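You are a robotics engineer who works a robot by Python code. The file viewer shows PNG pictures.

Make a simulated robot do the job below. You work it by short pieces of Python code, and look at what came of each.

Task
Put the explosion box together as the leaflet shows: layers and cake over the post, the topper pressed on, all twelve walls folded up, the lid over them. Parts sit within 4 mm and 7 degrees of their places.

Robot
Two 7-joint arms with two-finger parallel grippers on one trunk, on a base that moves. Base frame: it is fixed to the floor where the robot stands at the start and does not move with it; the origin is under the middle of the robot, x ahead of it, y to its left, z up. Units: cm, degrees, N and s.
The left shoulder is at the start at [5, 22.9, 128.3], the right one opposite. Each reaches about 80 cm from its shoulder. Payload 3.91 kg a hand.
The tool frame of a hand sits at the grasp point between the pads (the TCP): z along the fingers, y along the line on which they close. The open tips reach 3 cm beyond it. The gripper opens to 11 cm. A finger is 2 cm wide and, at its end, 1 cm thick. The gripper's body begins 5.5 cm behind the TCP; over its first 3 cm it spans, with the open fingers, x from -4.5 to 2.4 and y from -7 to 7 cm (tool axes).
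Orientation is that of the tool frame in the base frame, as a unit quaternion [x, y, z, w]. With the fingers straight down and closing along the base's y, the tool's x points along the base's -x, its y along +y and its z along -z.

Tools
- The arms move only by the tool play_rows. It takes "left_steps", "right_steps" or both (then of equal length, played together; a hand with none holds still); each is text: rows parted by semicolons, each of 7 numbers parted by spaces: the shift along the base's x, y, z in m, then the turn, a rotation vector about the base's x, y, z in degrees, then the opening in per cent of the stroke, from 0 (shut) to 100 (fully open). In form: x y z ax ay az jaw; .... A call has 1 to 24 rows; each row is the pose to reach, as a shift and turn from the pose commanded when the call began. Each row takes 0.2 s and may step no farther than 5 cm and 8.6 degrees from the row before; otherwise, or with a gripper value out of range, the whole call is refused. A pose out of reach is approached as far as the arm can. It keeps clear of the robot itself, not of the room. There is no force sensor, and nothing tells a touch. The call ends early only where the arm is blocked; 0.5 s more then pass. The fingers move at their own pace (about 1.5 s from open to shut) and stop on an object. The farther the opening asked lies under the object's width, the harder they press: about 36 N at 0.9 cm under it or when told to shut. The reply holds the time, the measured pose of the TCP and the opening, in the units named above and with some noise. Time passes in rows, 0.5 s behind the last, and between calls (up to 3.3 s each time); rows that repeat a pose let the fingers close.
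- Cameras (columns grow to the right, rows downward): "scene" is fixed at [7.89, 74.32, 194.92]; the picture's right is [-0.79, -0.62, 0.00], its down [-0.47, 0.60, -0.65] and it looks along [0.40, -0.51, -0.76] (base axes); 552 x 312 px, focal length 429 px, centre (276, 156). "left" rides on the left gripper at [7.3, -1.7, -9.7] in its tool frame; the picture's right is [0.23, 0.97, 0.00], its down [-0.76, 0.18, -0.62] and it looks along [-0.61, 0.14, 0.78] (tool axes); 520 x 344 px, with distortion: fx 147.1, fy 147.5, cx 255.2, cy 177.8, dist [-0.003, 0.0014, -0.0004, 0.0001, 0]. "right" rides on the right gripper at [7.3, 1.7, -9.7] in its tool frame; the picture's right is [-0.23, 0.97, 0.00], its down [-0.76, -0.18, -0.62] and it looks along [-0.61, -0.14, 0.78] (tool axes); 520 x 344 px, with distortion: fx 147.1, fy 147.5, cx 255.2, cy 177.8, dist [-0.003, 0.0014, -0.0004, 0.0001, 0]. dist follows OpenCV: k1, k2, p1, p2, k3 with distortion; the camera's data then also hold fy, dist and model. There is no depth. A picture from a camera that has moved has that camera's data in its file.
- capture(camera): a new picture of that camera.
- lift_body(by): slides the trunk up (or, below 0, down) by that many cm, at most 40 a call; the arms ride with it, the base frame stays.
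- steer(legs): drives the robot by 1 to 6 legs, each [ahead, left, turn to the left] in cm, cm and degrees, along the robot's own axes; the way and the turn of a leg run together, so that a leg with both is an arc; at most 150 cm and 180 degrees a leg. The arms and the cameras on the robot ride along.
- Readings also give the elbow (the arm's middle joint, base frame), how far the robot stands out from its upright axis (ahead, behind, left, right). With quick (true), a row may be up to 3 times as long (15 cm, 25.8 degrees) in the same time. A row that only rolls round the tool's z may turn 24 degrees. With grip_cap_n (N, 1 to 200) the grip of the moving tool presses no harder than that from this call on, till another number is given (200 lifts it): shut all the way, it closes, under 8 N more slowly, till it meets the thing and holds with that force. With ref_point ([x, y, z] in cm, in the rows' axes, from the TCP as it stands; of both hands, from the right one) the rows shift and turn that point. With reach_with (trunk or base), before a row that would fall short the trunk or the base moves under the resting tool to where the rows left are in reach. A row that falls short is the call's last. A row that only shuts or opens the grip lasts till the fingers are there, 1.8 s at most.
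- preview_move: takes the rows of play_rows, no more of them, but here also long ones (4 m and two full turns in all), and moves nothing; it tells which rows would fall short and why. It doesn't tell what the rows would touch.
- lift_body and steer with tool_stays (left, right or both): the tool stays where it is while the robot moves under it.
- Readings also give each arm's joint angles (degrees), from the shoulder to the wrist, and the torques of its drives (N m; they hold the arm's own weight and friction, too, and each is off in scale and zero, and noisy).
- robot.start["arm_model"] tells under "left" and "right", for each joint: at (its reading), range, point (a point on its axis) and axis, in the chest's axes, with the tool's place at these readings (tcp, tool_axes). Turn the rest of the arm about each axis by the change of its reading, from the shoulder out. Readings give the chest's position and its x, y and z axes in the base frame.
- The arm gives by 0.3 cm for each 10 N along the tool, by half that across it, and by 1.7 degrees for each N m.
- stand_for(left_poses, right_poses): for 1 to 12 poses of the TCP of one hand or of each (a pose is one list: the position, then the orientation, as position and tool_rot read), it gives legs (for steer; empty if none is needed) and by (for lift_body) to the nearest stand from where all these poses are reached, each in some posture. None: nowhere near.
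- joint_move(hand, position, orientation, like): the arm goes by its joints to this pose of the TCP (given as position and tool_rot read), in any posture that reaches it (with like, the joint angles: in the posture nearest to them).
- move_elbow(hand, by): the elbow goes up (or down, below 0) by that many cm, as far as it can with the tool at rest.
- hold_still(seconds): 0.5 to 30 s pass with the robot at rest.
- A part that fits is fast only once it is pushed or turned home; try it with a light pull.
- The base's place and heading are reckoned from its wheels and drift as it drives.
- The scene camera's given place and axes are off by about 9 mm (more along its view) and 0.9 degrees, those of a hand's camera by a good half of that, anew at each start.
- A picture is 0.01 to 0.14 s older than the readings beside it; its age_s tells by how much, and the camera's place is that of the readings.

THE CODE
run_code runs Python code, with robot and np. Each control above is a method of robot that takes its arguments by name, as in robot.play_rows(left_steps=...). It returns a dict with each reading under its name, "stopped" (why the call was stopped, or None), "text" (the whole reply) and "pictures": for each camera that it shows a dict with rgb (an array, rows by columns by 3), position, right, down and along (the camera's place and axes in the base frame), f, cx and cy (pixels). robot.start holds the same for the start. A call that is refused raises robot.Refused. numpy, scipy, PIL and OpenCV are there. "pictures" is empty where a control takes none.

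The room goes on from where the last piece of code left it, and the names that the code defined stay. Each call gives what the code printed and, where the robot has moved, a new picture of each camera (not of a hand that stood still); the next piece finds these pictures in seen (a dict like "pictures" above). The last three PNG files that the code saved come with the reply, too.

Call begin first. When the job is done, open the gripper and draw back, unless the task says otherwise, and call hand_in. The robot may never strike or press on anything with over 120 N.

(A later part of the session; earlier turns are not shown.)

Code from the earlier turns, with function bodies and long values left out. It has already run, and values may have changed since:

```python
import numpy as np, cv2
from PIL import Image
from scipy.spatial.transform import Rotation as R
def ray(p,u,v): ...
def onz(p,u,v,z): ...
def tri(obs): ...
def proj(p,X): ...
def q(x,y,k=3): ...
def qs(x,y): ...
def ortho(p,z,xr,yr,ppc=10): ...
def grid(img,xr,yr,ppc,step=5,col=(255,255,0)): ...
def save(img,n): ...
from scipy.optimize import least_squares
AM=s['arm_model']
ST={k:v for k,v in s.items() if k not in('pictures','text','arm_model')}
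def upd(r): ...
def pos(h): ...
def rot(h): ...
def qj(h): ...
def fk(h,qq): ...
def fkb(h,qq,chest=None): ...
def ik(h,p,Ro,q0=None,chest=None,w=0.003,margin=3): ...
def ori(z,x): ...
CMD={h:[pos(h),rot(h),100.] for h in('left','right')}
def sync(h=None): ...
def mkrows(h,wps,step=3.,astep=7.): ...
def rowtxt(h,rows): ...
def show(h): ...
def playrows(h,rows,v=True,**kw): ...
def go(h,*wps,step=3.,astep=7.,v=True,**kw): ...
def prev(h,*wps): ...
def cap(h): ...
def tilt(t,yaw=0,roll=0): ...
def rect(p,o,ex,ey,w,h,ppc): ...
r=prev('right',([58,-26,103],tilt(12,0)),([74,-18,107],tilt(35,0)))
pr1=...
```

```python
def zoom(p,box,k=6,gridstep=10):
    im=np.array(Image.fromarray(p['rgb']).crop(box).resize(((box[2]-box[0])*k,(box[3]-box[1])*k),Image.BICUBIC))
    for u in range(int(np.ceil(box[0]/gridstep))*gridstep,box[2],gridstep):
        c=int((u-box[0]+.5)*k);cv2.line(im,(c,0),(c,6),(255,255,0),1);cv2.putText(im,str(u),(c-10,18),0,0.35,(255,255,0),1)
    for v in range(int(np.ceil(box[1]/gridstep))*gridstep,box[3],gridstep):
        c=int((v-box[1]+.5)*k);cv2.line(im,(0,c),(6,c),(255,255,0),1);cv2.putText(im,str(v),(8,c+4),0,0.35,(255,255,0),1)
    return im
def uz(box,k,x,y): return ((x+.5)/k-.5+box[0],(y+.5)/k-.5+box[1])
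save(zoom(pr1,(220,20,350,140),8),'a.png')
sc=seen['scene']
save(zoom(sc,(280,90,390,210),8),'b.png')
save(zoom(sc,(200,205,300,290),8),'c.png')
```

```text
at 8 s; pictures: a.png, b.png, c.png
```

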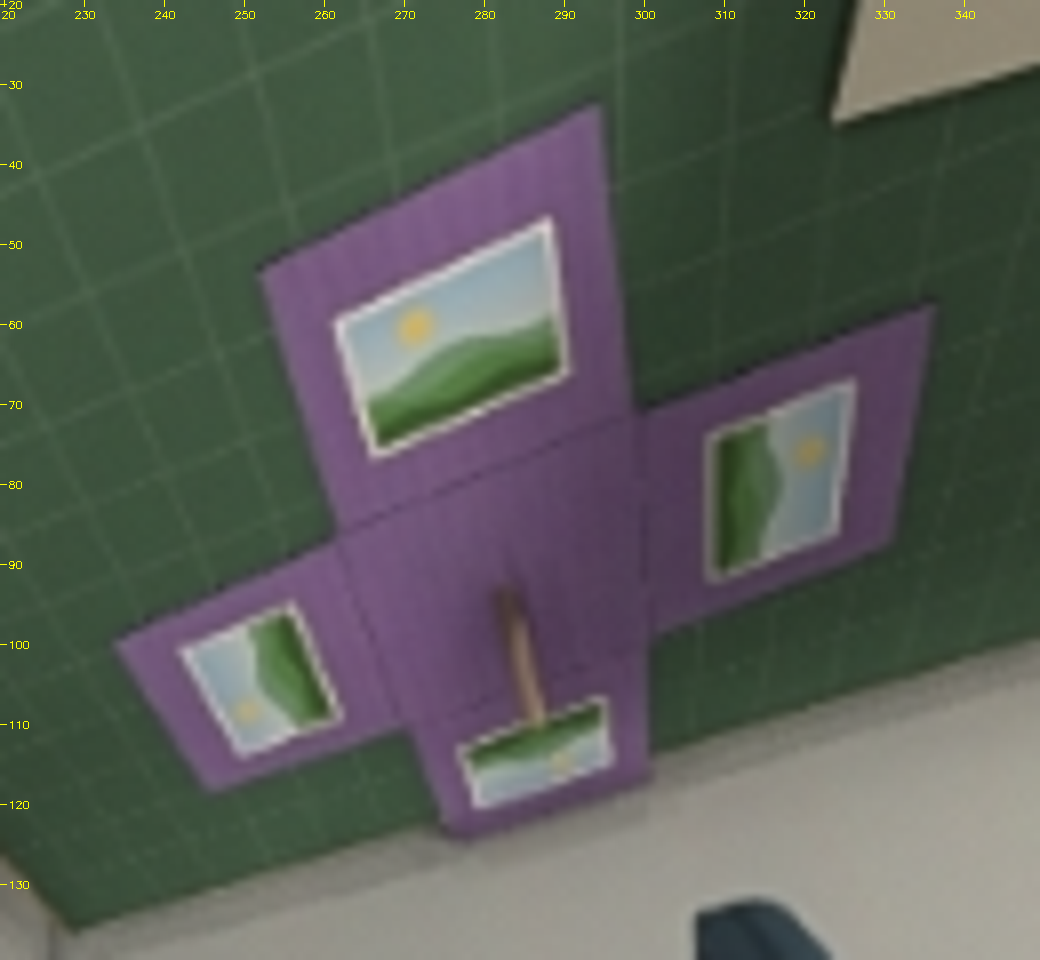

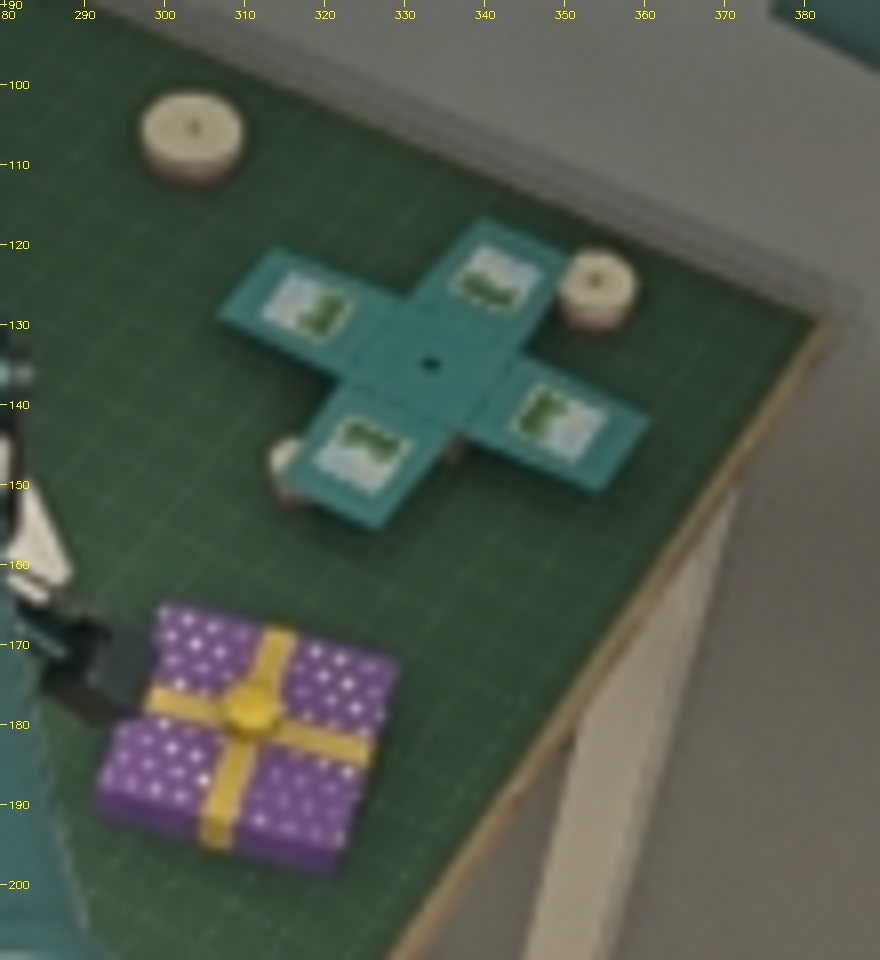

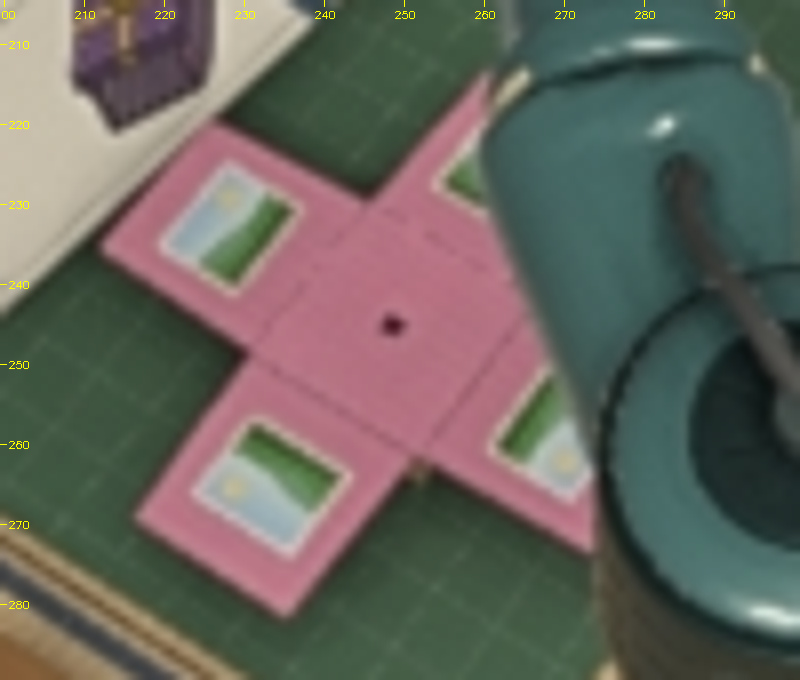

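```python
r=prev('left',([42,28,104],tilt(-35,0)))
print(ik('left',np.array([42,28,104]),tilt(-35,0)))
r=prev('left',([45,40,106],tilt(45,-110)))
print(ik('left',np.array([45,40,106]),tilt(45,-110)))
for i in range(5):
    r=robot.capture(camera='left');print([ (k,r[k]) for k in r if k in('left_position','left_tool_rot')], r['pictures']['left']['position'],r['pictures']['left']['along'].tolist())
print(r['text'])
```

```text
every row is in reach
(array([  81.52,   45.96,  -92.74,   81.42,  -73.72,  108.71, -142.3 ]), 0.0010678893355720886)
left hand would fall short: row 1 (row 1: joint 7 at its end (1 is at the shoulder); short by 10.9 cm and 86.0 degrees; another posture of the arm reaches the last pose; with reach_with the robot looks for a place from which the rows are in reach)
(array([  72.37,   36.3 , -144.  ,    5.  , -161.  , -112.  , -138.29]), 11.951435577733928)
[] [ 43.21  26.28 118.31] [0.7324, 0.1409, -0.6661]
[] [ 43.21  26.28 118.31] [0.7324, 0.1409, -0.6661]
[] [ 43.21  26.28 118.31] [0.7324, 0.1409, -0.6661]
[] [ 43.21  26.28 118.31] [0.7324, 0.1409, -0.6661]
[] [ 43.21  26.28 118.31] [0.7324, 0.1409, -0.6661]
taken
at 8 s; pictures: scene
```

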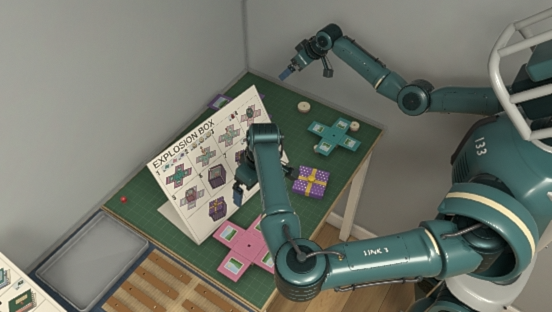

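```python
def camtool(h,p,tp=None,tr=None):
    tp=pos(h) if tp is None else tp;tr=rot(h) if tr is None else tr
    C=np.stack([p['right'],p['down'],p['along']],1)
    return tr.inv().apply(p['position']-tp),np.degrees(R.from_matrix(tr.as_matrix().T@C).as_rotvec())
for i in range(5):
    r=upd(robot.hold_still(seconds=0.5));p=cap('left')
    print(pos('left'),p['position'],camtool('left',p),camtool('left',p,CMD['left'][0],CMD['left'][1]),ST['chest position'],ST['robot x, y, heading'])
go('left',([42,28,104],tilt(-35,0)))
p=cap('left');pl_back=p
save(np.array(Image.fromarray(p['rgb']).resize((1300,860),Image.BICUBIC)),'a.png')
```

```text
[ 51.95  27.87 110.05] [ 43.21  26.28 118.32] (array([ 7.19, -1.61, -9.65]), array([-32.55, -25.79,  73.73])) (array([ 7.21, -1.72, -9.72]), array([-32.43, -25.73,  73.87])) [0.09, -0.05, 128.23] [0.22, 0.5, 0.1]
[ 51.96  27.87 110.05] [ 43.22  26.28 118.32] (array([ 7.19, -1.61, -9.65]), array([-32.55, -25.79,  73.73])) (array([ 7.2 , -1.72, -9.72]), array([-32.43, -25.73,  73.87])) [0.09, -0.05, 128.23] [0.22, 0.5, 0.1]
[ 51.96  27.87 110.05] [ 43.22  26.28 118.32] (array([ 7.19, -1.61, -9.65]), array([-32.55, -25.79,  73.74])) (array([ 7.2 , -1.72, -9.72]), array([-32.43, -25.73,  73.87])) [0.09, -0.05, 128.23] [0.22, 0.5, 0.1]
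[ 51.96  27.87 110.05] [ 43.22  26.28 118.32] (array([ 7.19, -1.61, -9.65]), array([-32.55, -25.79,  73.73])) (array([ 7.2 , -1.72, -9.72]), array([-32.43, -25.73,  73.87])) [0.09, -0.05, 128.23] [0.22, 0.5, 0.1]
[ 51.96  27.87 110.05] [ 43.22  26.28 118.32] (array([ 7.19, -1.61, -9.65]), array([-32.55, -25.79,  73.73])) (array([ 7.2 , -1.72, -9.72]), array([-32.43, -25.73,  73.87])) [0.09, -0.05, 128.23] [0.22, 0.5, 0.1]
left p [ 42.08  27.94 104.17] err [ 0.08 -0.06  0.17] rerr [ 0.22  0.02 -0.07] gap 11.0 q [  81.9   45.4  -93.5   80.9  -73.6  108.4 -142.4] elb [27.98, 43.64, 124.86]
at 12 s; pictures: scene, left, a.png
```

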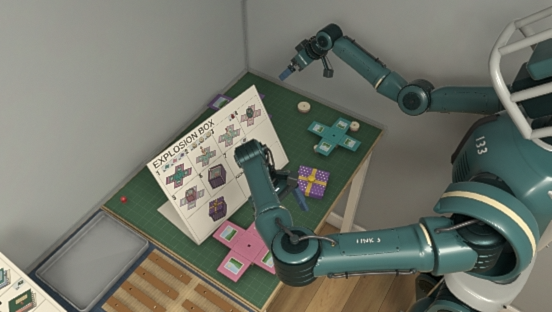

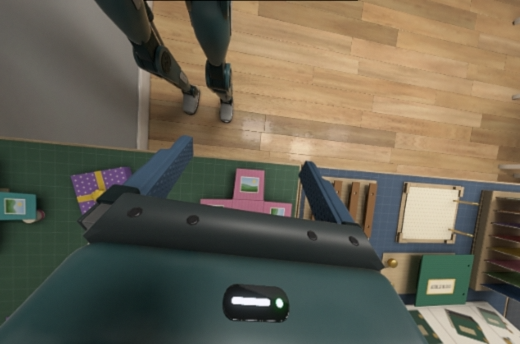

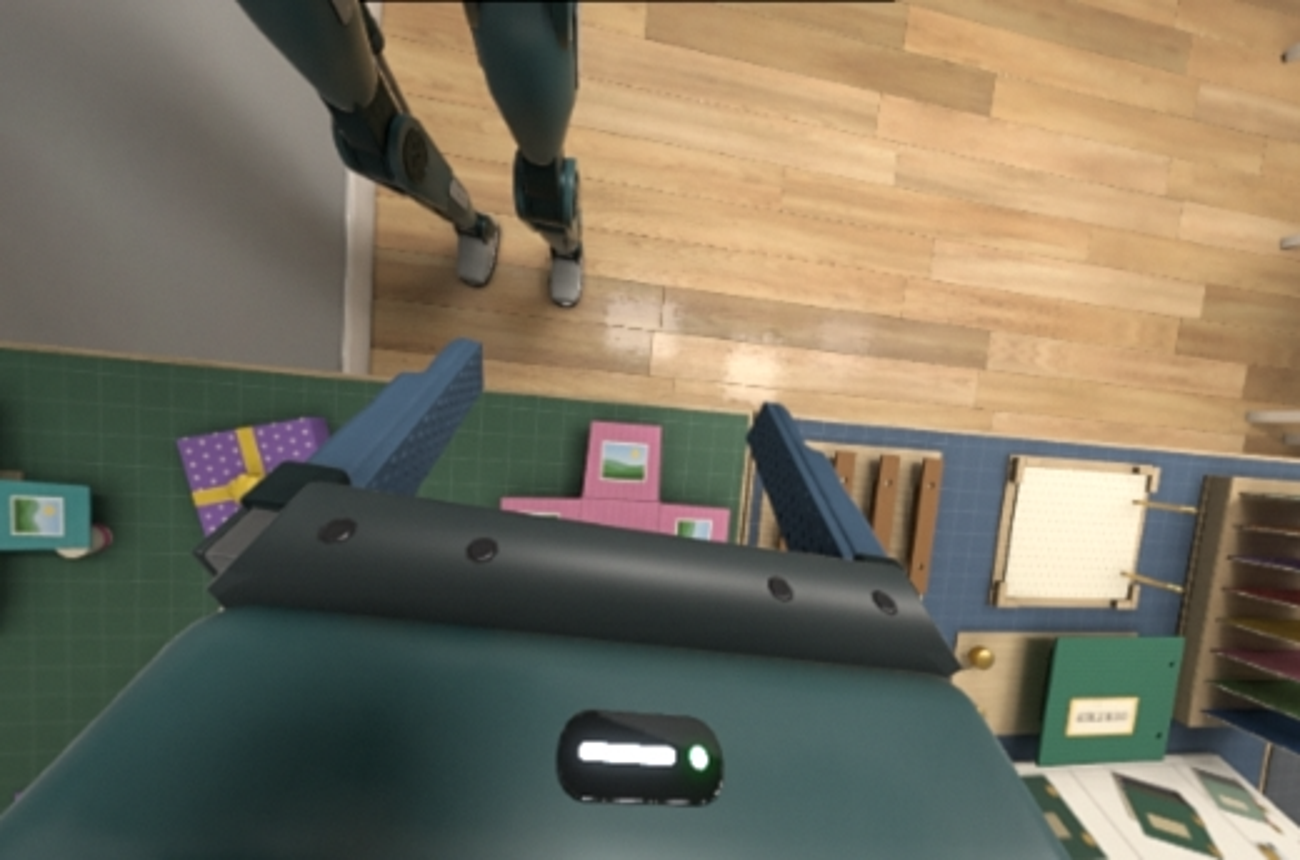

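```python
print(camtool('left',p),camtool('left',p,CMD['left'][0],CMD['left'][1]))
r=prev('left',([27,32,97],tilt(0,-25)))
print(ik('left',np.array([27,32,97]),tilt(0,-25)))
if 'every row' in r['text']:
    go('left',([27,32,97],tilt(0,-25)))
    p=cap('left');pl_side=p
    print(camtool('left',p),camtool('left',p,CMD['left'][0],CMD['left'][1]))
    save(np.array(Image.fromarray(p['rgb']).resize((1300,860),Image.BICUBIC)),'a.png')
```

```text
(array([ 7.26, -1.65, -9.74]), array([-32.54, -25.74,  73.75])) (array([ 7.29, -1.76, -9.92]), array([-32.72, -25.56,  73.76]))
every row is in reach
(array([  71.85,   85.63, -102.17,  135.38, -113.48,   70.29, -150.98]), 0.0030467457756692892)
left p [27.1  32.11 96.91] err [ 0.1   0.11 -0.09] rerr [-0.02 -0.11  0.04] gap 11.0 q [  68.5   85.2  -98.7  135.1 -113.7   70.5 -150.7] elb [9.01, 53.56, 126.71]
(array([ 7.34, -1.68, -9.79]), array([-32.56, -25.83,  73.64])) (array([ 7.31, -1.55, -9.68]), array([-32.66, -25.9 ,  73.58]))
at 14 s; pictures: scene, left, a.png
```

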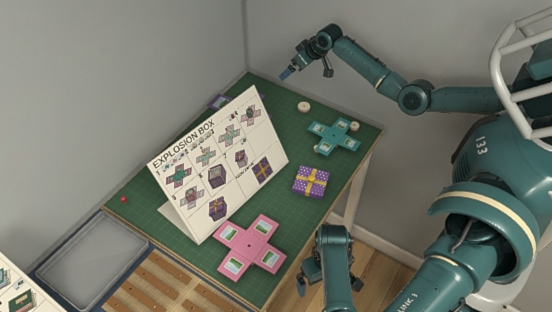

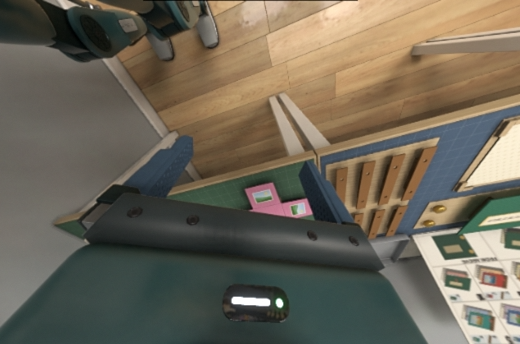

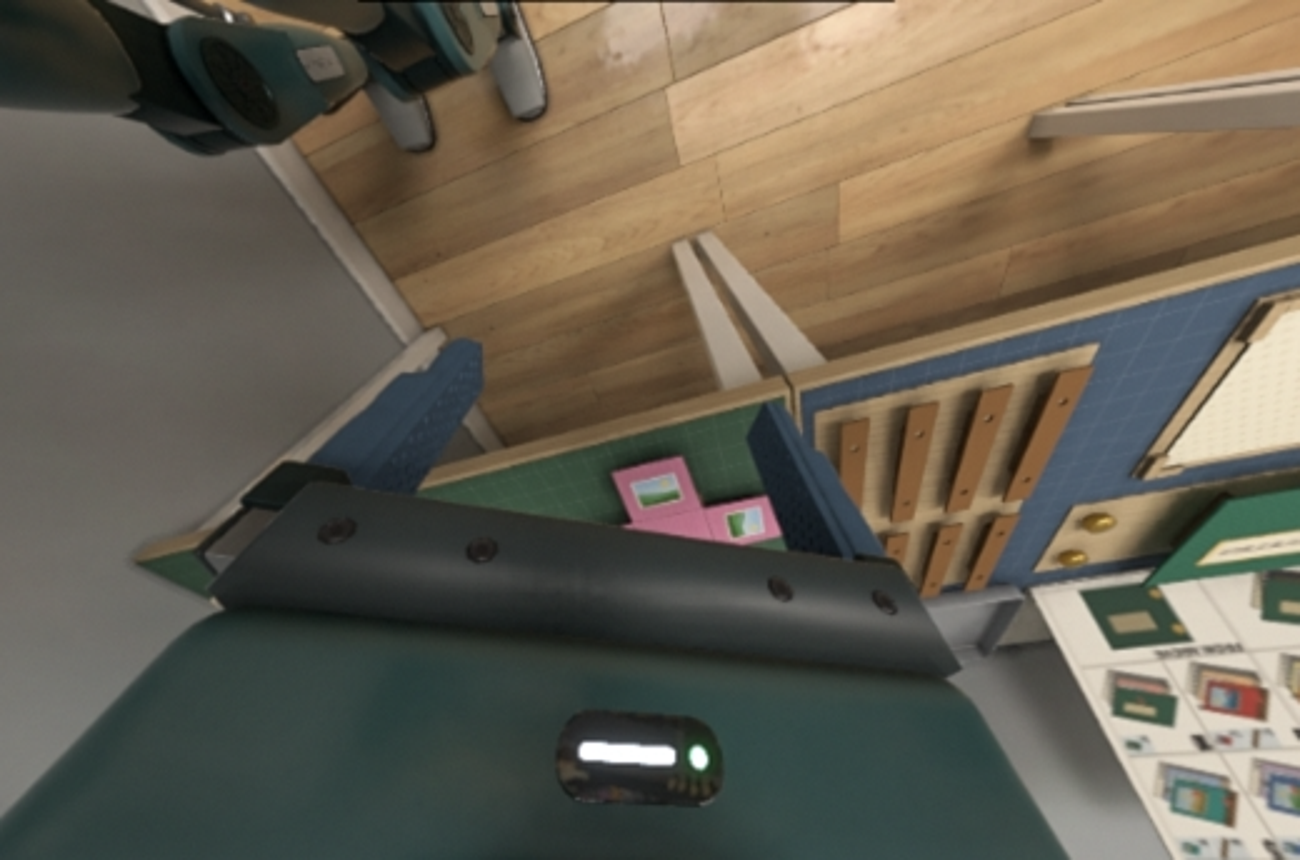

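```python
go('left',([40,30,104],tilt(0,0)))
r=prev('right',([58,-26,106],tilt(12,0)))
go('right',([58,-26,106],tilt(12,0)))
r=upd(robot.steer(legs=[[3,14,0]]));print(r['text']);sync()
```

```text
left p [ 40.25  30.15 104.17] err [0.25 0.15 0.17] rerr [0.   0.23 0.  ] gap 11.0 q [  81.    67.4  -89.7  114.6  -96.3   84.3 -132.5] elb [18.51, 50.57, 126.17]
every row is in reach
right p [ 57.85 -25.94 105.79] err [-0.15  0.06 -0.21] rerr [-0.02 -0.05  0.23] gap 11.0 q [  47.9   -9.6   17.8   80.3  -19.3 -112.1  -17. ] elb [28.94, -18.19, 109.29]
time_s: 19.1
left_position: [43.01, 43.86, 104.13]
left_tool_rot: [0.001, 1.0, 0.0, -0.001]
left_finger_gap: 11.0
left_joint angles: [81.0, 67.5, -89.7, 114.7, -96.4, 84.3, -132.5]
left_joint torques: [9.66, 0.95, 5.77, 1.36, 0.0, 0.0, 0.11]
left_elbow: [21.6, 64.6, 126.33]
right_position: [60.74, -12.05, 105.85]
right_tool_rot: [-0.002, 0.995, 0.0, 0.104]
right_finger_gap: 11.0
right_joint angles: [48.0, -9.5, 17.7, 80.2, -19.3, -112.2, -17.0]
right_joint torques: [14.12, -0.26, -2.8, 5.57, 0.14, 0.34, -0.01]
right_elbow: [32.17, -4.38, 109.35]
trunk travel left (down, up): [-50.6, -0.3]
robot x, y, heading: [3.11, 14.21, -0.0]
stands out: [61.1, 29.5, 56.9, 33.1]
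chest position: [2.99, 13.87, 128.57]
chest axes: [[1.0, 0.0, 0.0003], [0.0, 1.0, 0.0007], [-0.0003, -0.0007, 1.0]]
at 19 s; pictures: scene, right, left
```

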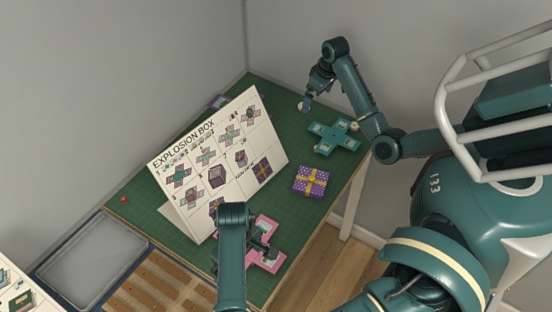

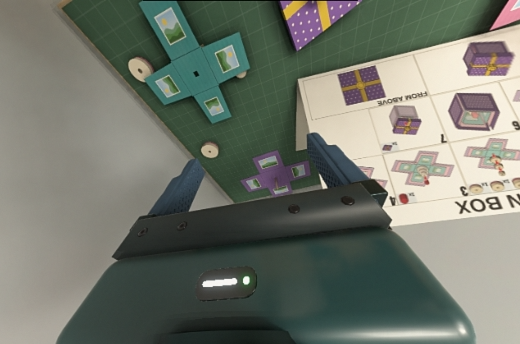

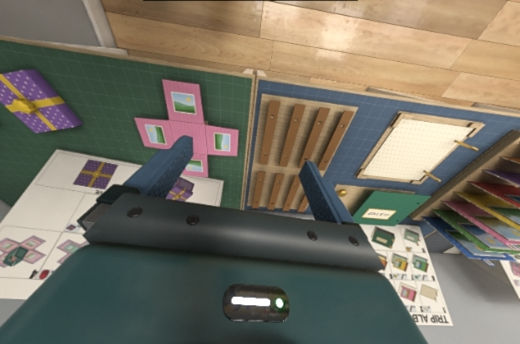

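```python
def ik_el(h,p,Ro,elb,q0=None,chest=None,we=0.05):
    q0=qj(h) if q0 is None else np.array(q0,float)
    rg=np.array(AM[h]['range']);lo=rg[:,0]+3;hi=rg[:,1]-3
    def f(qq):
        pp,Rm,pts=fkb(h,qq,chest)
        return np.r_[pp-p,np.degrees(R.from_matrix(Rm@Ro.as_matrix().T).as_rotvec())*0.5,we*(pts[3]-elb),0.0005*(qq-q0)]
    r=least_squares(f,np.clip(q0,lo+.1,hi-.1),bounds=(lo,hi))
    return r.x,float(np.linalg.norm(r.fun[:6]))
pt=np.array([54,-10,106.]);Rt=tilt(0,0)
qq,e=ik_el('right',pt,Rt,np.array([30,-27,118]),q0=[70,35,-60,90,60,-90,30]);print(qq,e,fkb('right',qq)[2][3])
for t in np.linspace(0,1,7):
    a=fkb('right',qj('right')*(1-t)+qq*t);print(a[0],a[1][:,2],a[2][3])
```

```text
[  61.83   39.33  -54.47   89.43   67.56 -105.42   40.26] 0.00016478084219169475 [ 30.58 -27.41 117.76]
[ 60.88 -12.09 105.89] [ 0.21  0.   -0.98] [ 32.06  -4.49 109.46]
[ 63.39 -11.41 110.97] [ 0.35 -0.01 -0.94] [ 33.11  -8.47 110.3 ]
[ 64.22  -9.81 114.02] [ 0.42  0.   -0.91] [ 33.68 -12.45 111.43]
[ 63.6   -8.18 114.63] [ 0.42  0.02 -0.91] [ 33.73 -16.38 112.79]
[ 61.68  -7.39 112.99] [ 0.34  0.03 -0.94] [ 33.24 -20.22 114.34]
[ 58.48  -7.98 109.79] [ 0.2   0.02 -0.98] [ 32.19 -23.92 116.01]
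[ 54. -10. 106.] [ 0.  0. -1.] [ 30.58 -27.41 117.76]
at 19 s; pictures: none, as the robot has not moved
```

```python
r=upd(robot.joint_move(hand='right',position=pt.tolist(),orientation=Rt.as_quat().tolist(),like=qq.tolist()));print(r['text']);sync('right')
r=upd(robot.lift_body(by=-9));print(r['text']);sync()
```

```text
time_s: 21.9
left_position: [43.13, 44.04, 104.06]
left_tool_rot: [0.001, 1.0, 0.0, -0.002]
left_finger_gap: 11.0
left_joint angles: [81.0, 67.5, -89.7, 114.7, -96.4, 84.3, -132.5]
left_joint torques: [9.26, 0.78, 5.88, 1.38, 0.04, -0.06, 0.07]
left_elbow: [21.6, 64.6, 126.33]
right_position: [53.94, -9.98, 106.32]
right_tool_rot: [0.0, 1.0, 0.0, 0.0]
right_finger_gap: 11.0
right_joint angles: [62.8, 39.7, -55.5, 89.5, 68.5, -105.1, 40.5]
right_joint torques: [12.54, 1.54, 5.41, 1.12, -0.01, 0.12, -0.06]
right_elbow: [30.67, -27.62, 118.26]
trunk travel left (down, up): [-50.6, -0.3]
robot x, y, heading: [3.12, 14.25, -0.0]
stands out: [55.8, 29.5, 57.0, 48.9]
chest position: [3.02, 14.05, 128.55]
chest axes: [[1.0, 0.0001, 0.0], [-0.0001, 1.0, -0.0001], [0.0, 0.0001, 1.0]]
time_s: 23.6
left_position: [43.09, 44.09, 95.23]
left_tool_rot: [0.001, 1.0, 0.0, -0.001]
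left_finger_gap: 11.0
left_joint angles: [81.6, 67.5, -90.1, 114.8, -96.1, 84.3, -132.5]
left_joint torques: [8.94, 0.44, 5.59, 0.96, -0.04, -0.15, 0.07]
left_elbow: [21.62, 64.82, 117.62]
right_position: [53.94, -9.97, 97.22]
right_tool_rot: [0.0, 1.0, 0.001, 0.0]
right_finger_gap: 11.0
right_joint angles: [63.7, 40.1, -56.7, 89.5, 69.3, -104.6, 40.8]
right_joint torques: [12.65, 2.35, 5.01, 2.43, -0.06, 0.23, -0.07]
right_elbow: [30.75, -27.69, 109.44]
trunk travel left (down, up): [-41.6, 8.7]
robot x, y, heading: [3.11, 14.25, -0.0]
stands out: [55.8, 29.5, 57.0, 49.0]
chest position: [2.99, 13.98, 119.43]
chest axes: [[1.0, 0.0001, 0.0002], [-0.0001, 1.0, 0.0], [-0.0002, 0.0, 1.0]]
at 24 s; pictures: scene, right, left
```

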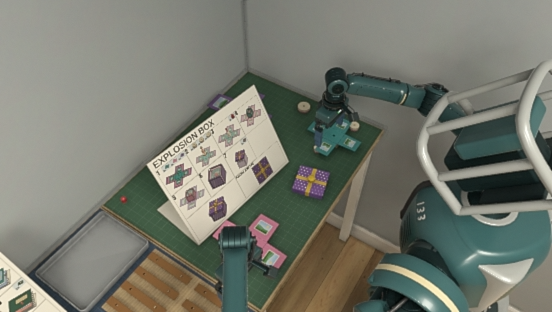

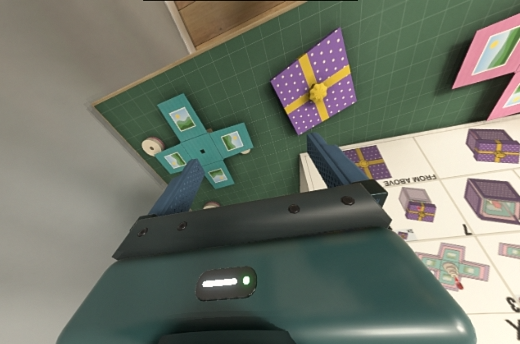

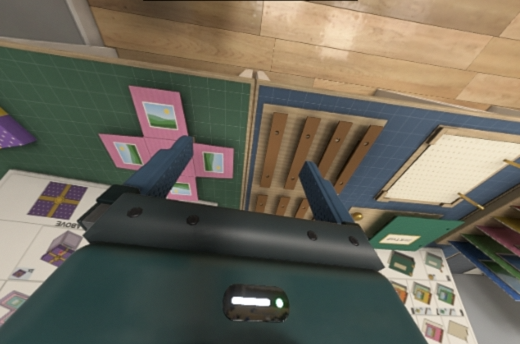

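```python
def boxpts(xr,yr,zr): return np.array([[x,y,z] for x in xr for y in yr for z in zr],float)
def handpts(h,gap=11):
    sg=-1 if h=='left' else 1
    w=gap/2+1.5
    return np.vstack([boxpts((-1,1),(-gap/2-1,gap/2+1),(3,)),boxpts((-1.2,1.2),(-w-.5,w+.5),(0,-3)),boxpts((-4.5,2.4),(-7,0,7),(-5.5,-8.5)),boxpts((-5,4),(-7,7),(-12,)),
        boxpts((5.5,10),(sg*1.7-3,sg*1.7+3),(-8.5,-13))])
ex_t=np.array([0.995,0.1004,0]);ey_t=np.array([-0.1004,0.995,0])
def clear(pts,r=0):
    pts=np.atleast_2d(pts)
    # leaflet as a solid wedge
    n=np.array([-0.893,0.018,0.45]);d1=(pts-np.array([64.1,-2.2,79.4]))@n
    dl=np.max(np.stack([d1,-3.3-pts[:,1],pts[:,1]-39.8,pts[:,2]-106.5,pts[:,0]-(85-(pts[:,2]-79.3)*0.2)]),0)
    dw=(pts-np.array([45.9,-37.4,0]))@ey_t+1.0
    db=-(pts-np.array([106.8,-31.6,0]))@ex_t+1.5
    dt=np.maximum(pts[:,2]-79.3,-(pts-np.array([45.9,-37.4,0]))@ex_t)
    return np.array([dl.min(),dw.min(),db.min(),dt.min()])-r
def check(h,*wps,q0=None,chest=None,v=True,gap=11):
    rows=mkrows(h,wps,4,10);qq=qj(h) if q0 is None else q0;mh=np.full(4,99.);ma=np.full(4,99.);me=0
    for p,Ro,j in rows:
        qq,e=ik(h,p,Ro,qq,chest);me=max(me,e)
        pts=fkb(h,qq,chest)[2]
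        mh=np.minimum(mh,clear(Ro.apply(handpts(h,j*0.11))+p))
        ma=np.minimum(ma,np.minimum(clear(np.linspace(pts[3],pts[5],8),5.5),clear(pts[3],6.5)))
    if v: print('check',h,'hand(leaf,rwall,bwall,table)',mh,'arm',ma,'ikerr',round(me,2),'q',qq.round(),'elb',pts[3].round())
    return mh,ma,me,qq
def aim(h,target,Ro,dist,ang=18):
    # TCP pose so that target lies dist from camera, ang deg from tool z toward -x
    sg=-1 if h=='left' else 1
    c=np.array([7.3,1.7*sg,-9.7]);d=np.array([-np.sin(np.radians(ang)),-0.1*sg,np.cos(np.radians(ang))]);d/=np.linalg.norm(d)
    return np.array(target,float)-Ro.apply(c+d*dist)
CAL={'left':[],'right':[]}
def snap(h,store=None):
    p=cap(h);p=dict(p);p['tcp']=pos(h);p['rot']=rot(h);p['cmd']=(CMD[h][0].copy(),CMD[h][1]);p['hand']=h;p['q']=qj(h);p['gap']=ST[h+'_finger_gap']
    if store is not None: store.append(p)
    return p
T=[52.4,31,81.3]
posesL=[]
for yaw,t,d,a in [(0,0,20,15),(-30,0,19,10),(-20,20,19,15),(20,25,19,15),(20,-15,19,20),(50,0,25,15),(60,20,18,10),(90,0,19,15),(90,-20,19,20),(120,10,21,10),(150,0,21,12),(90,25,20,10),(30,0,18,12),(0,0,26,18)]:
    Ro=tilt(t,yaw);posesL.append((aim('left',T,Ro,d,a),Ro))
    print(posesL[-1][0])
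check('left',*posesL);
```

```text
[54.55 30.71 90.82]
[55.78 28.83 90.22]
[51.71 31.05 90.17]
[51.11 30.33 90.08]
[55.18 31.81 88.87]
[53.56 31.15 95.63]
[53.09 32.01 90.19]
[52.59 33.41 89.86]
[52.59 34.54 88.59]
[51.87 32.69 92.65]
[50.04 32.82 92.04]
[52.69 30.3  91.9 ]
[55.54 32.71 89.12]
[51.71 30.11 96.2 ]
check left hand(leaf,rwall,bwall,table) [ 7.25 52.72 37.08  6.13] arm [11.5  54.19 36.23 21.65] ikerr 0.0 q [  79.   37.  -82.   94.  -99.   92. -124.] elb [ 33.  54. 115.]
at 24 s; pictures: none, as the robot has not moved
```

```python
for wp in posesL:
    go('left',wp,v=False);upd(robot.hold_still(seconds=0.5));p=snap('left',CAL['left'])
    print(pos('left')-wp[0],camtool('left',p)[0],camtool('left',p,*wp)[0],qj('left'))
def mosaic(ims,n=4):
    h,w=ims[0].shape[:2];m=int(np.ceil(len(ims)/n));out=np.zeros((h*m,w*n,3),np.uint8)
    for i,im in enumerate(ims): out[i//n*h:i//n*h+h,i%n*w:i%n*w+w]=im
    return out
xr,yr=(38,67),(17,46)
save(mosaic([ortho(p,81.3,xr,yr,10) for p in CAL['left']],5),'a.png')
```

```text
[-0.2  -0.07  0.09] [ 7.36 -1.63 -9.7 ] [ 7.54 -1.69 -9.8 ] [  78.4   34.1  -90.2   84.6  -98.8   82.5 -129. ]
[ 0.02  0.01 -0.11] [ 7.17 -1.58 -9.63] [ 7.18 -1.52 -9.52] [  78.6   29.5  -91.3   78.9  -98.3   81.2 -159.8]
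[-0.14 -0.06 -0.09] [ 7.34 -1.55 -9.64] [ 7.45 -1.66 -9.61] [  74.1   47.2  -91.5  107.  -118.3   66.  -134.8]
[-0.03 -0.12  0.02] [ 7.27 -1.72 -9.58] [ 7.3  -1.81 -9.66] [  70.7   39.2  -89.4  108.7 -132.9   84.6  -87. ]
[ 0.03 -0.07 -0.06] [ 7.3  -1.63 -9.64] [ 7.3  -1.65 -9.57] [  71.6   28.6  -80.5   66.3  -92.3   91.9 -123.3]
[ 0.04 -0.1  -0.19] [ 7.24 -1.6  -9.71] [ 7.33 -1.71 -9.49] [  76.7   36.   -79.8   89.3 -100.9   92.2  -77.9]
[ 0.   -0.19 -0.03] [ 7.31 -1.7  -9.7 ] [ 7.46 -1.75 -9.75] [  75.    32.2  -90.7   93.6 -120.2   92.9  -57.1]
[-0.04 -0.01 -0.18] [ 7.34 -1.79 -9.84] [ 7.29 -1.77 -9.7 ] [  68.8   39.4  -79.2   89.9 -106.1   86.9  -40.5]
[-0.19  0.06 -0.14] [ 7.35 -1.81 -9.63] [ 7.27 -1.61 -9.5 ] [ 60.8  46.8 -71.6  87.9 -93.3  73.7 -54.4]
[-0.09 -0.04 -0.08] [ 7.44 -1.89 -9.66] [ 7.43 -1.77 -9.58] [  72.7   33.7  -80.    87.5 -105.6   99.6   -7.5]
[-0.07  0.07 -0.15] [ 7.19 -1.75 -9.76] [ 7.09 -1.81 -9.61] [  66.7   41.5  -74.4   97.9 -107.    92.    23.8]
[-0.01 -0.03  0.11] [ 7.36 -1.61 -9.63] [ 7.29 -1.59 -9.78] [  80.3   23.4  -94.5   83.8 -110.   102.5  -28.9]
[-0.09  0.03 -0.19] [ 7.24 -1.75 -9.68] [ 7.28 -1.7  -9.51] [  76.9   34.7  -90.7   80.7  -99.3   80.3 -103. ]
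[ 0.23 -0.13 -0.3 ] [ 7.27 -1.48 -9.67] [ 7.01 -1.62 -9.39] [  83.5   37.1  -88.9   93.4  -95.2   87.5 -123.5]
at 53 s; pictures: scene, left, a.png
```

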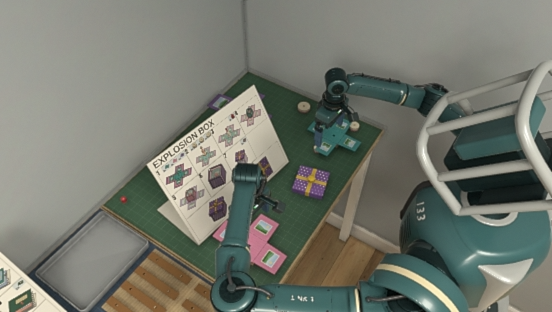

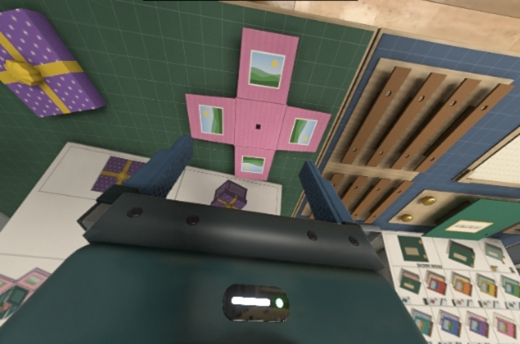

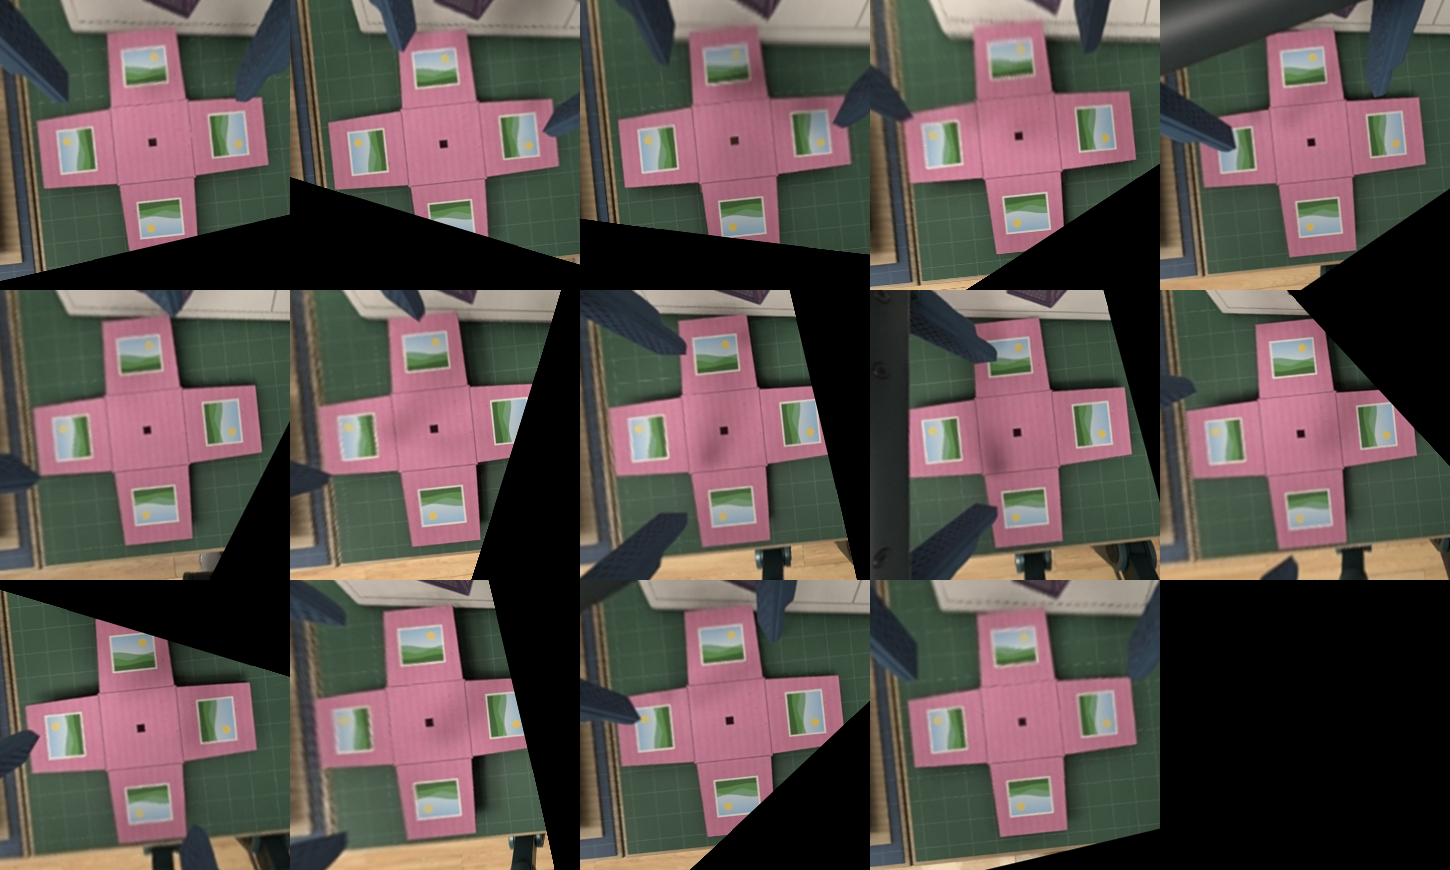

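```python
DC={'left':np.zeros(6),'right':np.zeros(6)}
def corr(p,d=None,dw=None):
    d=DC[p['hand']] if d is None else d
    raw=p.get('raw',p)
    C=np.stack([raw['right'],raw['down'],raw['along']],1);C=R.from_matrix(C).as_matrix()
    o=np.array(raw['position'])+C@d[:3];C=C@R.from_rotvec(np.radians(d[3:])).as_matrix()
    if dw is not None:
        o=o+dw[:3];C=R.from_rotvec(np.radians(dw[3:])).as_matrix()@C
    n=dict(p);n['raw']=raw;n['position']=o;n['right'],n['down'],n['along']=C.T
    return n
def handmask(p):
    # region of the picture hidden by the hand's body
    m=np.zeros(p['rgb'].shape[:2],np.uint8)
    poly={'left':[(0,344),(60,250),(72,210),(110,182),(360,220),(392,268),(440,344)],'right':[(50,344),(108,255),(130,212),(385,176),(398,228),(480,344)]}[p['hand']]
    cv2.fillPoly(m,[np.array(poly)],1);return m
def patch(p,X,half,ppc=20):
    return rect(p,[X[0]+half,X[1]+half,X[2]],[0,-1,0],[-1,0,0],2*half+1e-6,2*half+1e-6,ppc).astype(np.float32)
def subpix(m):
    _,mx,_,(c,r)=cv2.minMaxLoc(m)
    if not(0<r<m.shape[0]-1 and 0<c<m.shape[1]-1): return 0,c,r
    dc=(m[r,c-1]-m[r,c+1])/(2*(m[r,c-1]-2*m[r,c]+m[r,c+1]));dr=(m[r-1,c]-m[r+1,c])/(2*(m[r-1,c]-2*m[r,c]+m[r+1,c]))
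    return mx,c+dc,r+dr
def observe(views,Xs,tmpl,half,srch,ppc=20,thr=0.9):
    obs=[]
    for i,p in enumerate(views):
        hm=handmask(p)
        for k,X in enumerate(Xs):
            uv=proj(p,X+boxpts((-half,half),(-half,half),(0,)))
            if uv.min()<3 or uv[:,0].max()>516 or uv[:,1].max()>340 or hm[uv[:,1].astype(int),uv[:,0].astype(int)].any(): continue
            m=cv2.matchTemplate(patch(p,X,half+srch,ppc),tmpl[k],cv2.TM_CCOEFF_NORMED)
            mx,c,r=subpix(m)
            if mx<thr: continue
            Y=X+np.array([srch-r/ppc,srch-c/ppc,0])
            obs.append((i,k,*proj(p,Y)[0]))
    return np.array(obs)
def BA(views,Xs,obs,hands,sp=0.06,sr=0.1):
    nv,nk=len(views),len(Xs);I=obs[:,0].astype(int);K=obs[:,1].astype(int)
    def unpack(x):
        return {h:x[6*j:6*j+6] for j,h in enumerate(hands)},x[6*len(hands):6*len(hands)+6*nv].reshape(nv,6),x[6*len(hands)+6*nv:].reshape(nk,3)
    def f(x):
        d,dw,X=unpack(x);res=np.zeros((len(obs),2))
        for i,p in enumerate(views):
            m=I==i
            if m.any(): res[m]=proj(corr(p,d.get(p['hand']),dw[i]),X[K[m]])-obs[m,2:]
        return np.r_[res.ravel()/0.25,(dw/np.array([sp]*3+[sr]*3)).ravel(),np.concatenate([d[h]/np.array([.5]*3+[.8]*3) for h in hands]+[np.zeros(0)]),(X-Xs).ravel()/20]
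    x0=np.r_[np.concatenate([DC[h] for h in hands]+[np.zeros(0)]),np.zeros(6*nv),np.array(Xs).ravel()]
    r=least_squares(f,x0,loss='soft_l1',f_scale=2)
    d,dw,X=unpack(r.x)
    cov=np.linalg.inv(r.jac.T@r.jac)
    print('px rms',np.sqrt(np.mean((r.fun[:2*len(obs)]*0.25)**2)),'n',len(obs),'dw rms',np.sqrt((dw**2).mean(0)),'sd',np.sqrt(np.diag(cov))[:6*len(hands)])
    return d,dw,X
views=CAL['left'];ref=corr(views[9]);xr,yr=(38,67),(17,46)
o=ortho(ref,81.3,xr,yr,20);g=cv2.cvtColor(o,cv2.COLOR_RGB2GRAY)
pk=((o[...,0].astype(int)-o[...,1])>35)&((o[...,2].astype(int)-o[...,1])>5)
pk=cv2.morphologyEx(pk.astype(np.uint8),cv2.MORPH_OPEN,np.ones((3,3),np.uint8))
cs,_=cv2.findContours(pk,cv2.RETR_EXTERNAL,cv2.CHAIN_APPROX_SIMPLE);mk=np.zeros_like(pk);cv2.drawContours(mk,[max(cs,key=cv2.contourArea)],-1,1,-1)
mk=cv2.erode(mk,np.ones((21,21),np.uint8))
c=cv2.goodFeaturesToTrack(g,24,0.03,30,mask=mk,blockSize=9)[:,0]
Xs=np.array([[xr[1]-r/20,yr[1]-cc/20,81.3] for cc,r in c])
dwv=np.zeros((len(views),6));half=0.8
for it in range(3):
    vs=[corr(p,None,dwv[i]) for i,p in enumerate(views)]
    tm=[patch(vs[9],X,half) for X in Xs]
    obs=observe(vs,Xs,tm,half,1.2 if it==0 else 0.3)
    d,dwv,Xs=BA(views,Xs,obs,['left']);DC['left']=d['left'];print(d)
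print(Xs);print(dwv)
XsL=Xs.copy();dwL=dwv.copy()
```

```text
px rms 0.12558673342492324 n 170 dw rms [0.05 0.04 0.04 0.03 0.04 0.02] sd [0.06 0.08 0.15 0.12 0.21 0.24]
{'left': array([ 0.52, -0.05, -0.17, -0.12,  0.04,  0.16])}
px rms 0.060947580339779595 n 204 dw rms [0.06 0.04 0.05 0.03 0.04 0.03] sd [0.05 0.08 0.14 0.1  0.2  0.21]
{'left': array([ 0.48, -0.03, -0.2 , -0.07,  0.09,  0.17])}
px rms 0.059884103064914845 n 206 dw rms [0.06 0.04 0.05 0.03 0.04 0.03] sd [0.05 0.08 0.14 0.1  0.2  0.21]
{'left': array([ 0.48, -0.03, -0.21, -0.07,  0.09,  0.16])}
[[58.51 30.02 82.04]
 [58.12 33.65 82.03]
 [52.63 31.04 82.04]
 [53.67 37.3  81.98]
 [46.75 28.84 82.04]
 [61.59 30.14 82.03]
 [50.04 36.93 81.99]
 [61.25 34.16 82.01]
 [46.36 32.43 82.03]
 [59.63 33.8  82.01]
 [45.22 28.74 82.02]
 [43.64 28.27 82.02]
 [53.55 40.56 81.93]
 [49.88 38.46 81.95]
 [49.47 40.1  81.92]
 [43.2  32.33 82.01]]
[[ 0.06  0.02 -0.07  0.01 -0.02 -0.03]
 [-0.11 -0.01  0.03 -0.01  0.08 -0.05]
 [ 0.02 -0.01  0.05  0.01 -0.03  0.01]
 [-0.02  0.01  0.01 -0.02 -0.02  0.04]
 [ 0.   -0.01  0.09  0.    0.01  0.04]
 [ 0.   -0.03  0.01 -0.02 -0.01  0.03]
 [ 0.02  0.05 -0.04  0.01 -0.01  0.  ]
 [-0.09  0.06 -0.08  0.02  0.05  0.01]
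 [ 0.06  0.08  0.02  0.08 -0.06 -0.05]
 [-0.08 -0.03  0.   -0.01  0.07 -0.  ]
 [ 0.07 -0.09 -0.04 -0.08 -0.06 -0.02]
 [ 0.05  0.   -0.04 -0.03 -0.03 -0.01]
 [-0.   -0.01  0.01 -0.01 -0.01  0.03]
 [-0.01 -0.02  0.04 -0.02 -0.01  0.01]]
at 53 s; pictures: none, as the robot has not moved
```

```python
for i,p in enumerate(CAL['left']):
    truec=p['position']+dwL[i,:3]
    a=p['tcp']+p['rot'].apply([7.3,-1.7,-9.7]);b=p['cmd'][0]+p['cmd'][1].apply([7.3,-1.7,-9.7])
    print(p['position']-truec,a-truec,b-truec)
go('left',([42,55,100],tilt(0,0)))
T=[52.6,31,82]
posesR=[]
for yaw,t,d,a in [(20,0,24,15),(50,0,19,10),(40,25,19,15),(70,30,19,15),(0,-15,19,20),(-30,0,23,15),(-60,20,18,10),(-90,0,19,15),(-90,-30,19,20),(-120,-10,21,10),(0,30,20,12),(90,20,20,10),(90,0,18,12),(30,0,26,18)]:
    Ro=tilt(t,yaw);posesR.append((aim('right',T,Ro,d,a),Ro))
    print(posesR[-1][0],ik('right',*posesR[-1]))
check('right',*posesR);
```

```text
[-0.06 -0.02  0.07] [-0.01 -0.09  0.08] [ 0.18 -0.03 -0.03]
[ 0.11  0.01 -0.03] [-0.06 -0.03  0.04] [-0.09 -0.09  0.15]
[-0.02  0.01 -0.05] [-0.05 -0.13  0.02] [ 0.08 -0.07  0.09]
[ 0.02 -0.01 -0.01] [-0.06 -0.01  0.08] [-0.03  0.09  0.02]
[-0.    0.01 -0.09] [ 0.03 -0.04 -0.03] [ 0.05 -0.03  0.04]
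[-0.    0.03 -0.01] [ 0.03 -0.08 -0.02] [0.   0.06 0.2 ]
[-0.02 -0.05  0.04] [-0.01 -0.03  0.05] [0.03 0.12 0.05]
[ 0.09 -0.06  0.08] [ 0.   -0.02 -0.06] [ 0.02 -0.07  0.08]
[-0.06 -0.08 -0.02] [-0.17 -0.01  0.02] [ 0.03 -0.04  0.17]
[ 0.08  0.03 -0.  ] [-0.15  0.04  0.06] [-0.04  0.08  0.13]
[-0.07  0.09  0.04] [ 0.   -0.01 -0.02] [ 0.06 -0.11  0.13]
[-0.05 -0.    0.04] [0.04 0.02 0.12] [ 0.06  0.02 -0.04]
[ 0.    0.01 -0.01] [-0.07  0.03  0.01] [-0.02 -0.    0.18]
[ 0.01  0.02 -0.04] [-0.02 -0.2  -0.02] [-0.28 -0.05  0.27]
left p [41.66 54.99 99.92] err [-0.34 -0.01 -0.08] rerr [-0.23  0.11  0.11] gap 11.0 q [  82.7   82.   -84.1  109.8  -91.2   89.2 -152.1] elb [14.2, 67.15, 119.36]
[53.42 32.03 95.37] (array([ 82.73, -20.  , -89.89,  42.67,  83.24, -83.71,  42.87]), 2.7657753855016805)
[55.04 34.2  90.92] (array([ 77.47, -20.  , -89.95,  41.21,  78.53, -78.23,  11.85]), 5.351629472874781)
[51.38 30.22 90.78] (array([ 61.92,  -7.18, -76.64,  71.52,  44.03, -74.96,  34.89]), 0.001763231101964629)
[51.67 29.   90.62] (array([ 59.92,  -0.52, -72.55,  73.03,  57.63, -66.13,  -3.3 ]), 0.00230510306074634)
[55.49 31.19 89.57] (array([ 76.87, -20.  , -89.9 ,  31.47,  90.91, -84.38,  51.5 ]), 6.220133490473097)
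[54.09 30.82 94.41] (array([ 81.66, -20.  , -89.85,  40.39,  82.44, -83.5 ,  90.65]), 2.2657434329910475)
[53.29 29.99 90.89] (array([ 75.05, -20.  , -89.95,  48.85,  60.25, -92.46, 129.18]), 4.522356360551402)
[52.79 28.59 90.56] (array([ 76.48, -20.  , -89.21,  38.98,  77.72, -83.06, 149.58]), 0.4606575079446158)
[52.79 26.25 88.57] (array([ 47.87,  -6.22, -47.94,  64.39,  51.24, -79.88, 137.09]), 0.0026103228346082454)
[50.19 26.04 92.08] (array([  44.4 ,  -19.35,  -39.95,   69.02,   19.07, -103.85,  169.  ]), 0.0038707367678522384)
[50.46 31.29 92.04] (array([ 62.64, -17.31, -80.18,  66.19,  29.25, -89.16,  78.78]), 0.0024361751636322797)
[52.31 31.23 92.62] (array([ 66.94, -12.77, -69.69,  52.62,  66.85, -77.68, -30.87]), 0.0052188179563303775)
[52.51 34.58 89.82] (array([ 75.49, -20.  , -89.95,  44.53,  76.46, -78.78, -24.71]), 4.670767504979663)
[51.55 31.42 96.9 ] (array([ 84.46, -20.  , -89.81,  45.23,  84.71, -86.18,  35.33]), 1.4856123109747315)
check right hand(leaf,rwall,bwall,table) [ 7.5  23.72 37.65  6.17] arm [16.    7.58 41.3  14.7 ] ikerr 6.22 q [ 85. -20. -90.  45.  85. -86.  35.] elb [ 36.   3. 117.]
at 55 s; pictures: scene, left
```

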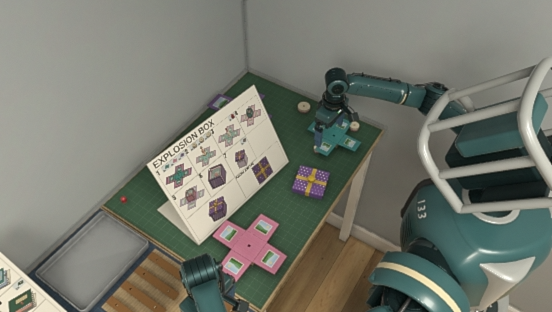

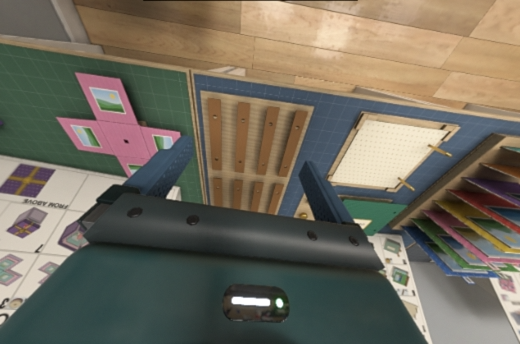

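```python
posesR=[]
TT=[57.5,-19,82];TL=[52.5,0,82]
for T,yaw,t,d,a in [(TT,0,0,22,15),(TT,0,25,19,12),(TT,-30,10,19,10),(TT,-60,25,19,15),(TT,-90,0,20,15),(TT,-90,35,19,15),(TL,-90,0,20,15),(TL,-90,-25,20,20),(TL,-45,0,20,12),(TL,0,-15,20,20),(TL,0,35,20,10),(TL,45,10,20,12),(TL,90,30,20,12),(TL,90,0,20,12),(TL,130,0,21,12),(TL,45,0,25,15),([55,-10,82],0,0,27,15)]:
    Ro=tilt(t,yaw);posesR.append((aim('right',T,Ro,d,a),Ro))
    print(posesR[-1][0],ik('right',*posesR[-1]))
check('right',*posesR);
```

```text
[ 59.13 -18.51  93.44] (array([ 64.03,  40.63, -57.96,  69.16,  66.65, -95.83,  21.81]), 0.0012161224044555839)
[ 56.84 -18.81  91.39] (array([ 48.95,  56.31, -55.45,  96.97,  54.24, -70.63,  36.  ]), 0.001373488421583996)
[ 59.68 -20.04  91.48] (array([ 58.41,  43.44, -55.82,  75.72,  57.39, -88.8 ,  54.2 ]), 0.000509096260366222)
[ 56.95 -17.66  90.78] (array([ 52.69,  40.5 , -56.48,  88.51,  37.21, -98.66,  95.14]), 0.0016166514510288612)
[ 57.79 -21.15  91.52] (array([ 55.65,  41.54, -47.01,  70.73,  60.09, -97.67, 107.5 ]), 0.0015265531559451777)
[ 57.69 -16.06  90.39] (array([  57.94,   27.36,  -61.13,   71.92,   29.64, -112.  ,  120.19]), 0.0019144021775544945)
[52.79 -2.15 91.52] (array([  48.84,   24.69,  -45.78,   89.22,   50.51, -108.65,  132.93]), 0.002326797508698104)
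[52.79 -4.25 89.95] (array([ 42.79,  36.27, -40.97,  88.02,  73.41, -88.48, 123.24]), 0.002327110318142633)
[54.94 -2.03 91.77] (array([  57.04,   26.55,  -55.77,   83.14,   58.17, -102.17,   89.15]), 0.001207456985426589)
[55.31  0.29 90.57] (array([  64.15,   17.78,  -62.67,   62.86,   69.17, -105.9 ,   39.63]), 0.0016508880068481521)
[49.97  0.29 92.31] (array([ 46.71,  38.5 , -64.88, 118.62,  26.28, -87.6 ,  67.08]), 0.0020651972812734455)
[53.3   1.21 92.17] (array([ 59.89,  32.44, -64.87,  93.9 ,  63.69, -88.87,   8.82]), 0.0008481213095251518)
[52.21 -2.14 92.04] (array([ 48.47,  40.59, -49.87,  90.76,  83.44, -80.99, -53.32]), 0.00294729882406342)
[52.21  3.16 91.77] (array([ 65.59,  26.17, -72.07,  87.84,  67.89, -95.32, -32.83]), 0.0020165556931281228)
[50.3   2.01 92.74] (array([ 67.08,  30.39, -74.02,  94.29,  70.63, -95.1 , -69.74]), 0.002850119174338039)
[52.55  1.17 96.33] (array([  66.4 ,   28.  ,  -65.03,   90.25,   68.82, -102.59,   10.31]), 0.0008299094425928051)
[55.35 -9.01 98.25] (array([  65.35,   37.26,  -57.22,   85.94,   68.71, -104.8 ,   40.25]), 0.00019120158979983836)
check right hand(leaf,rwall,bwall,table) [ 5.76  9.18 40.31  7.51] arm [11.29  0.37 39.14 13.94] ikerr 0.0 q [  64.   37.  -55.   86.   67. -106.   40.] elb [ 32. -26. 110.]
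at 55 s; pictures: none, as the robot has not moved
```

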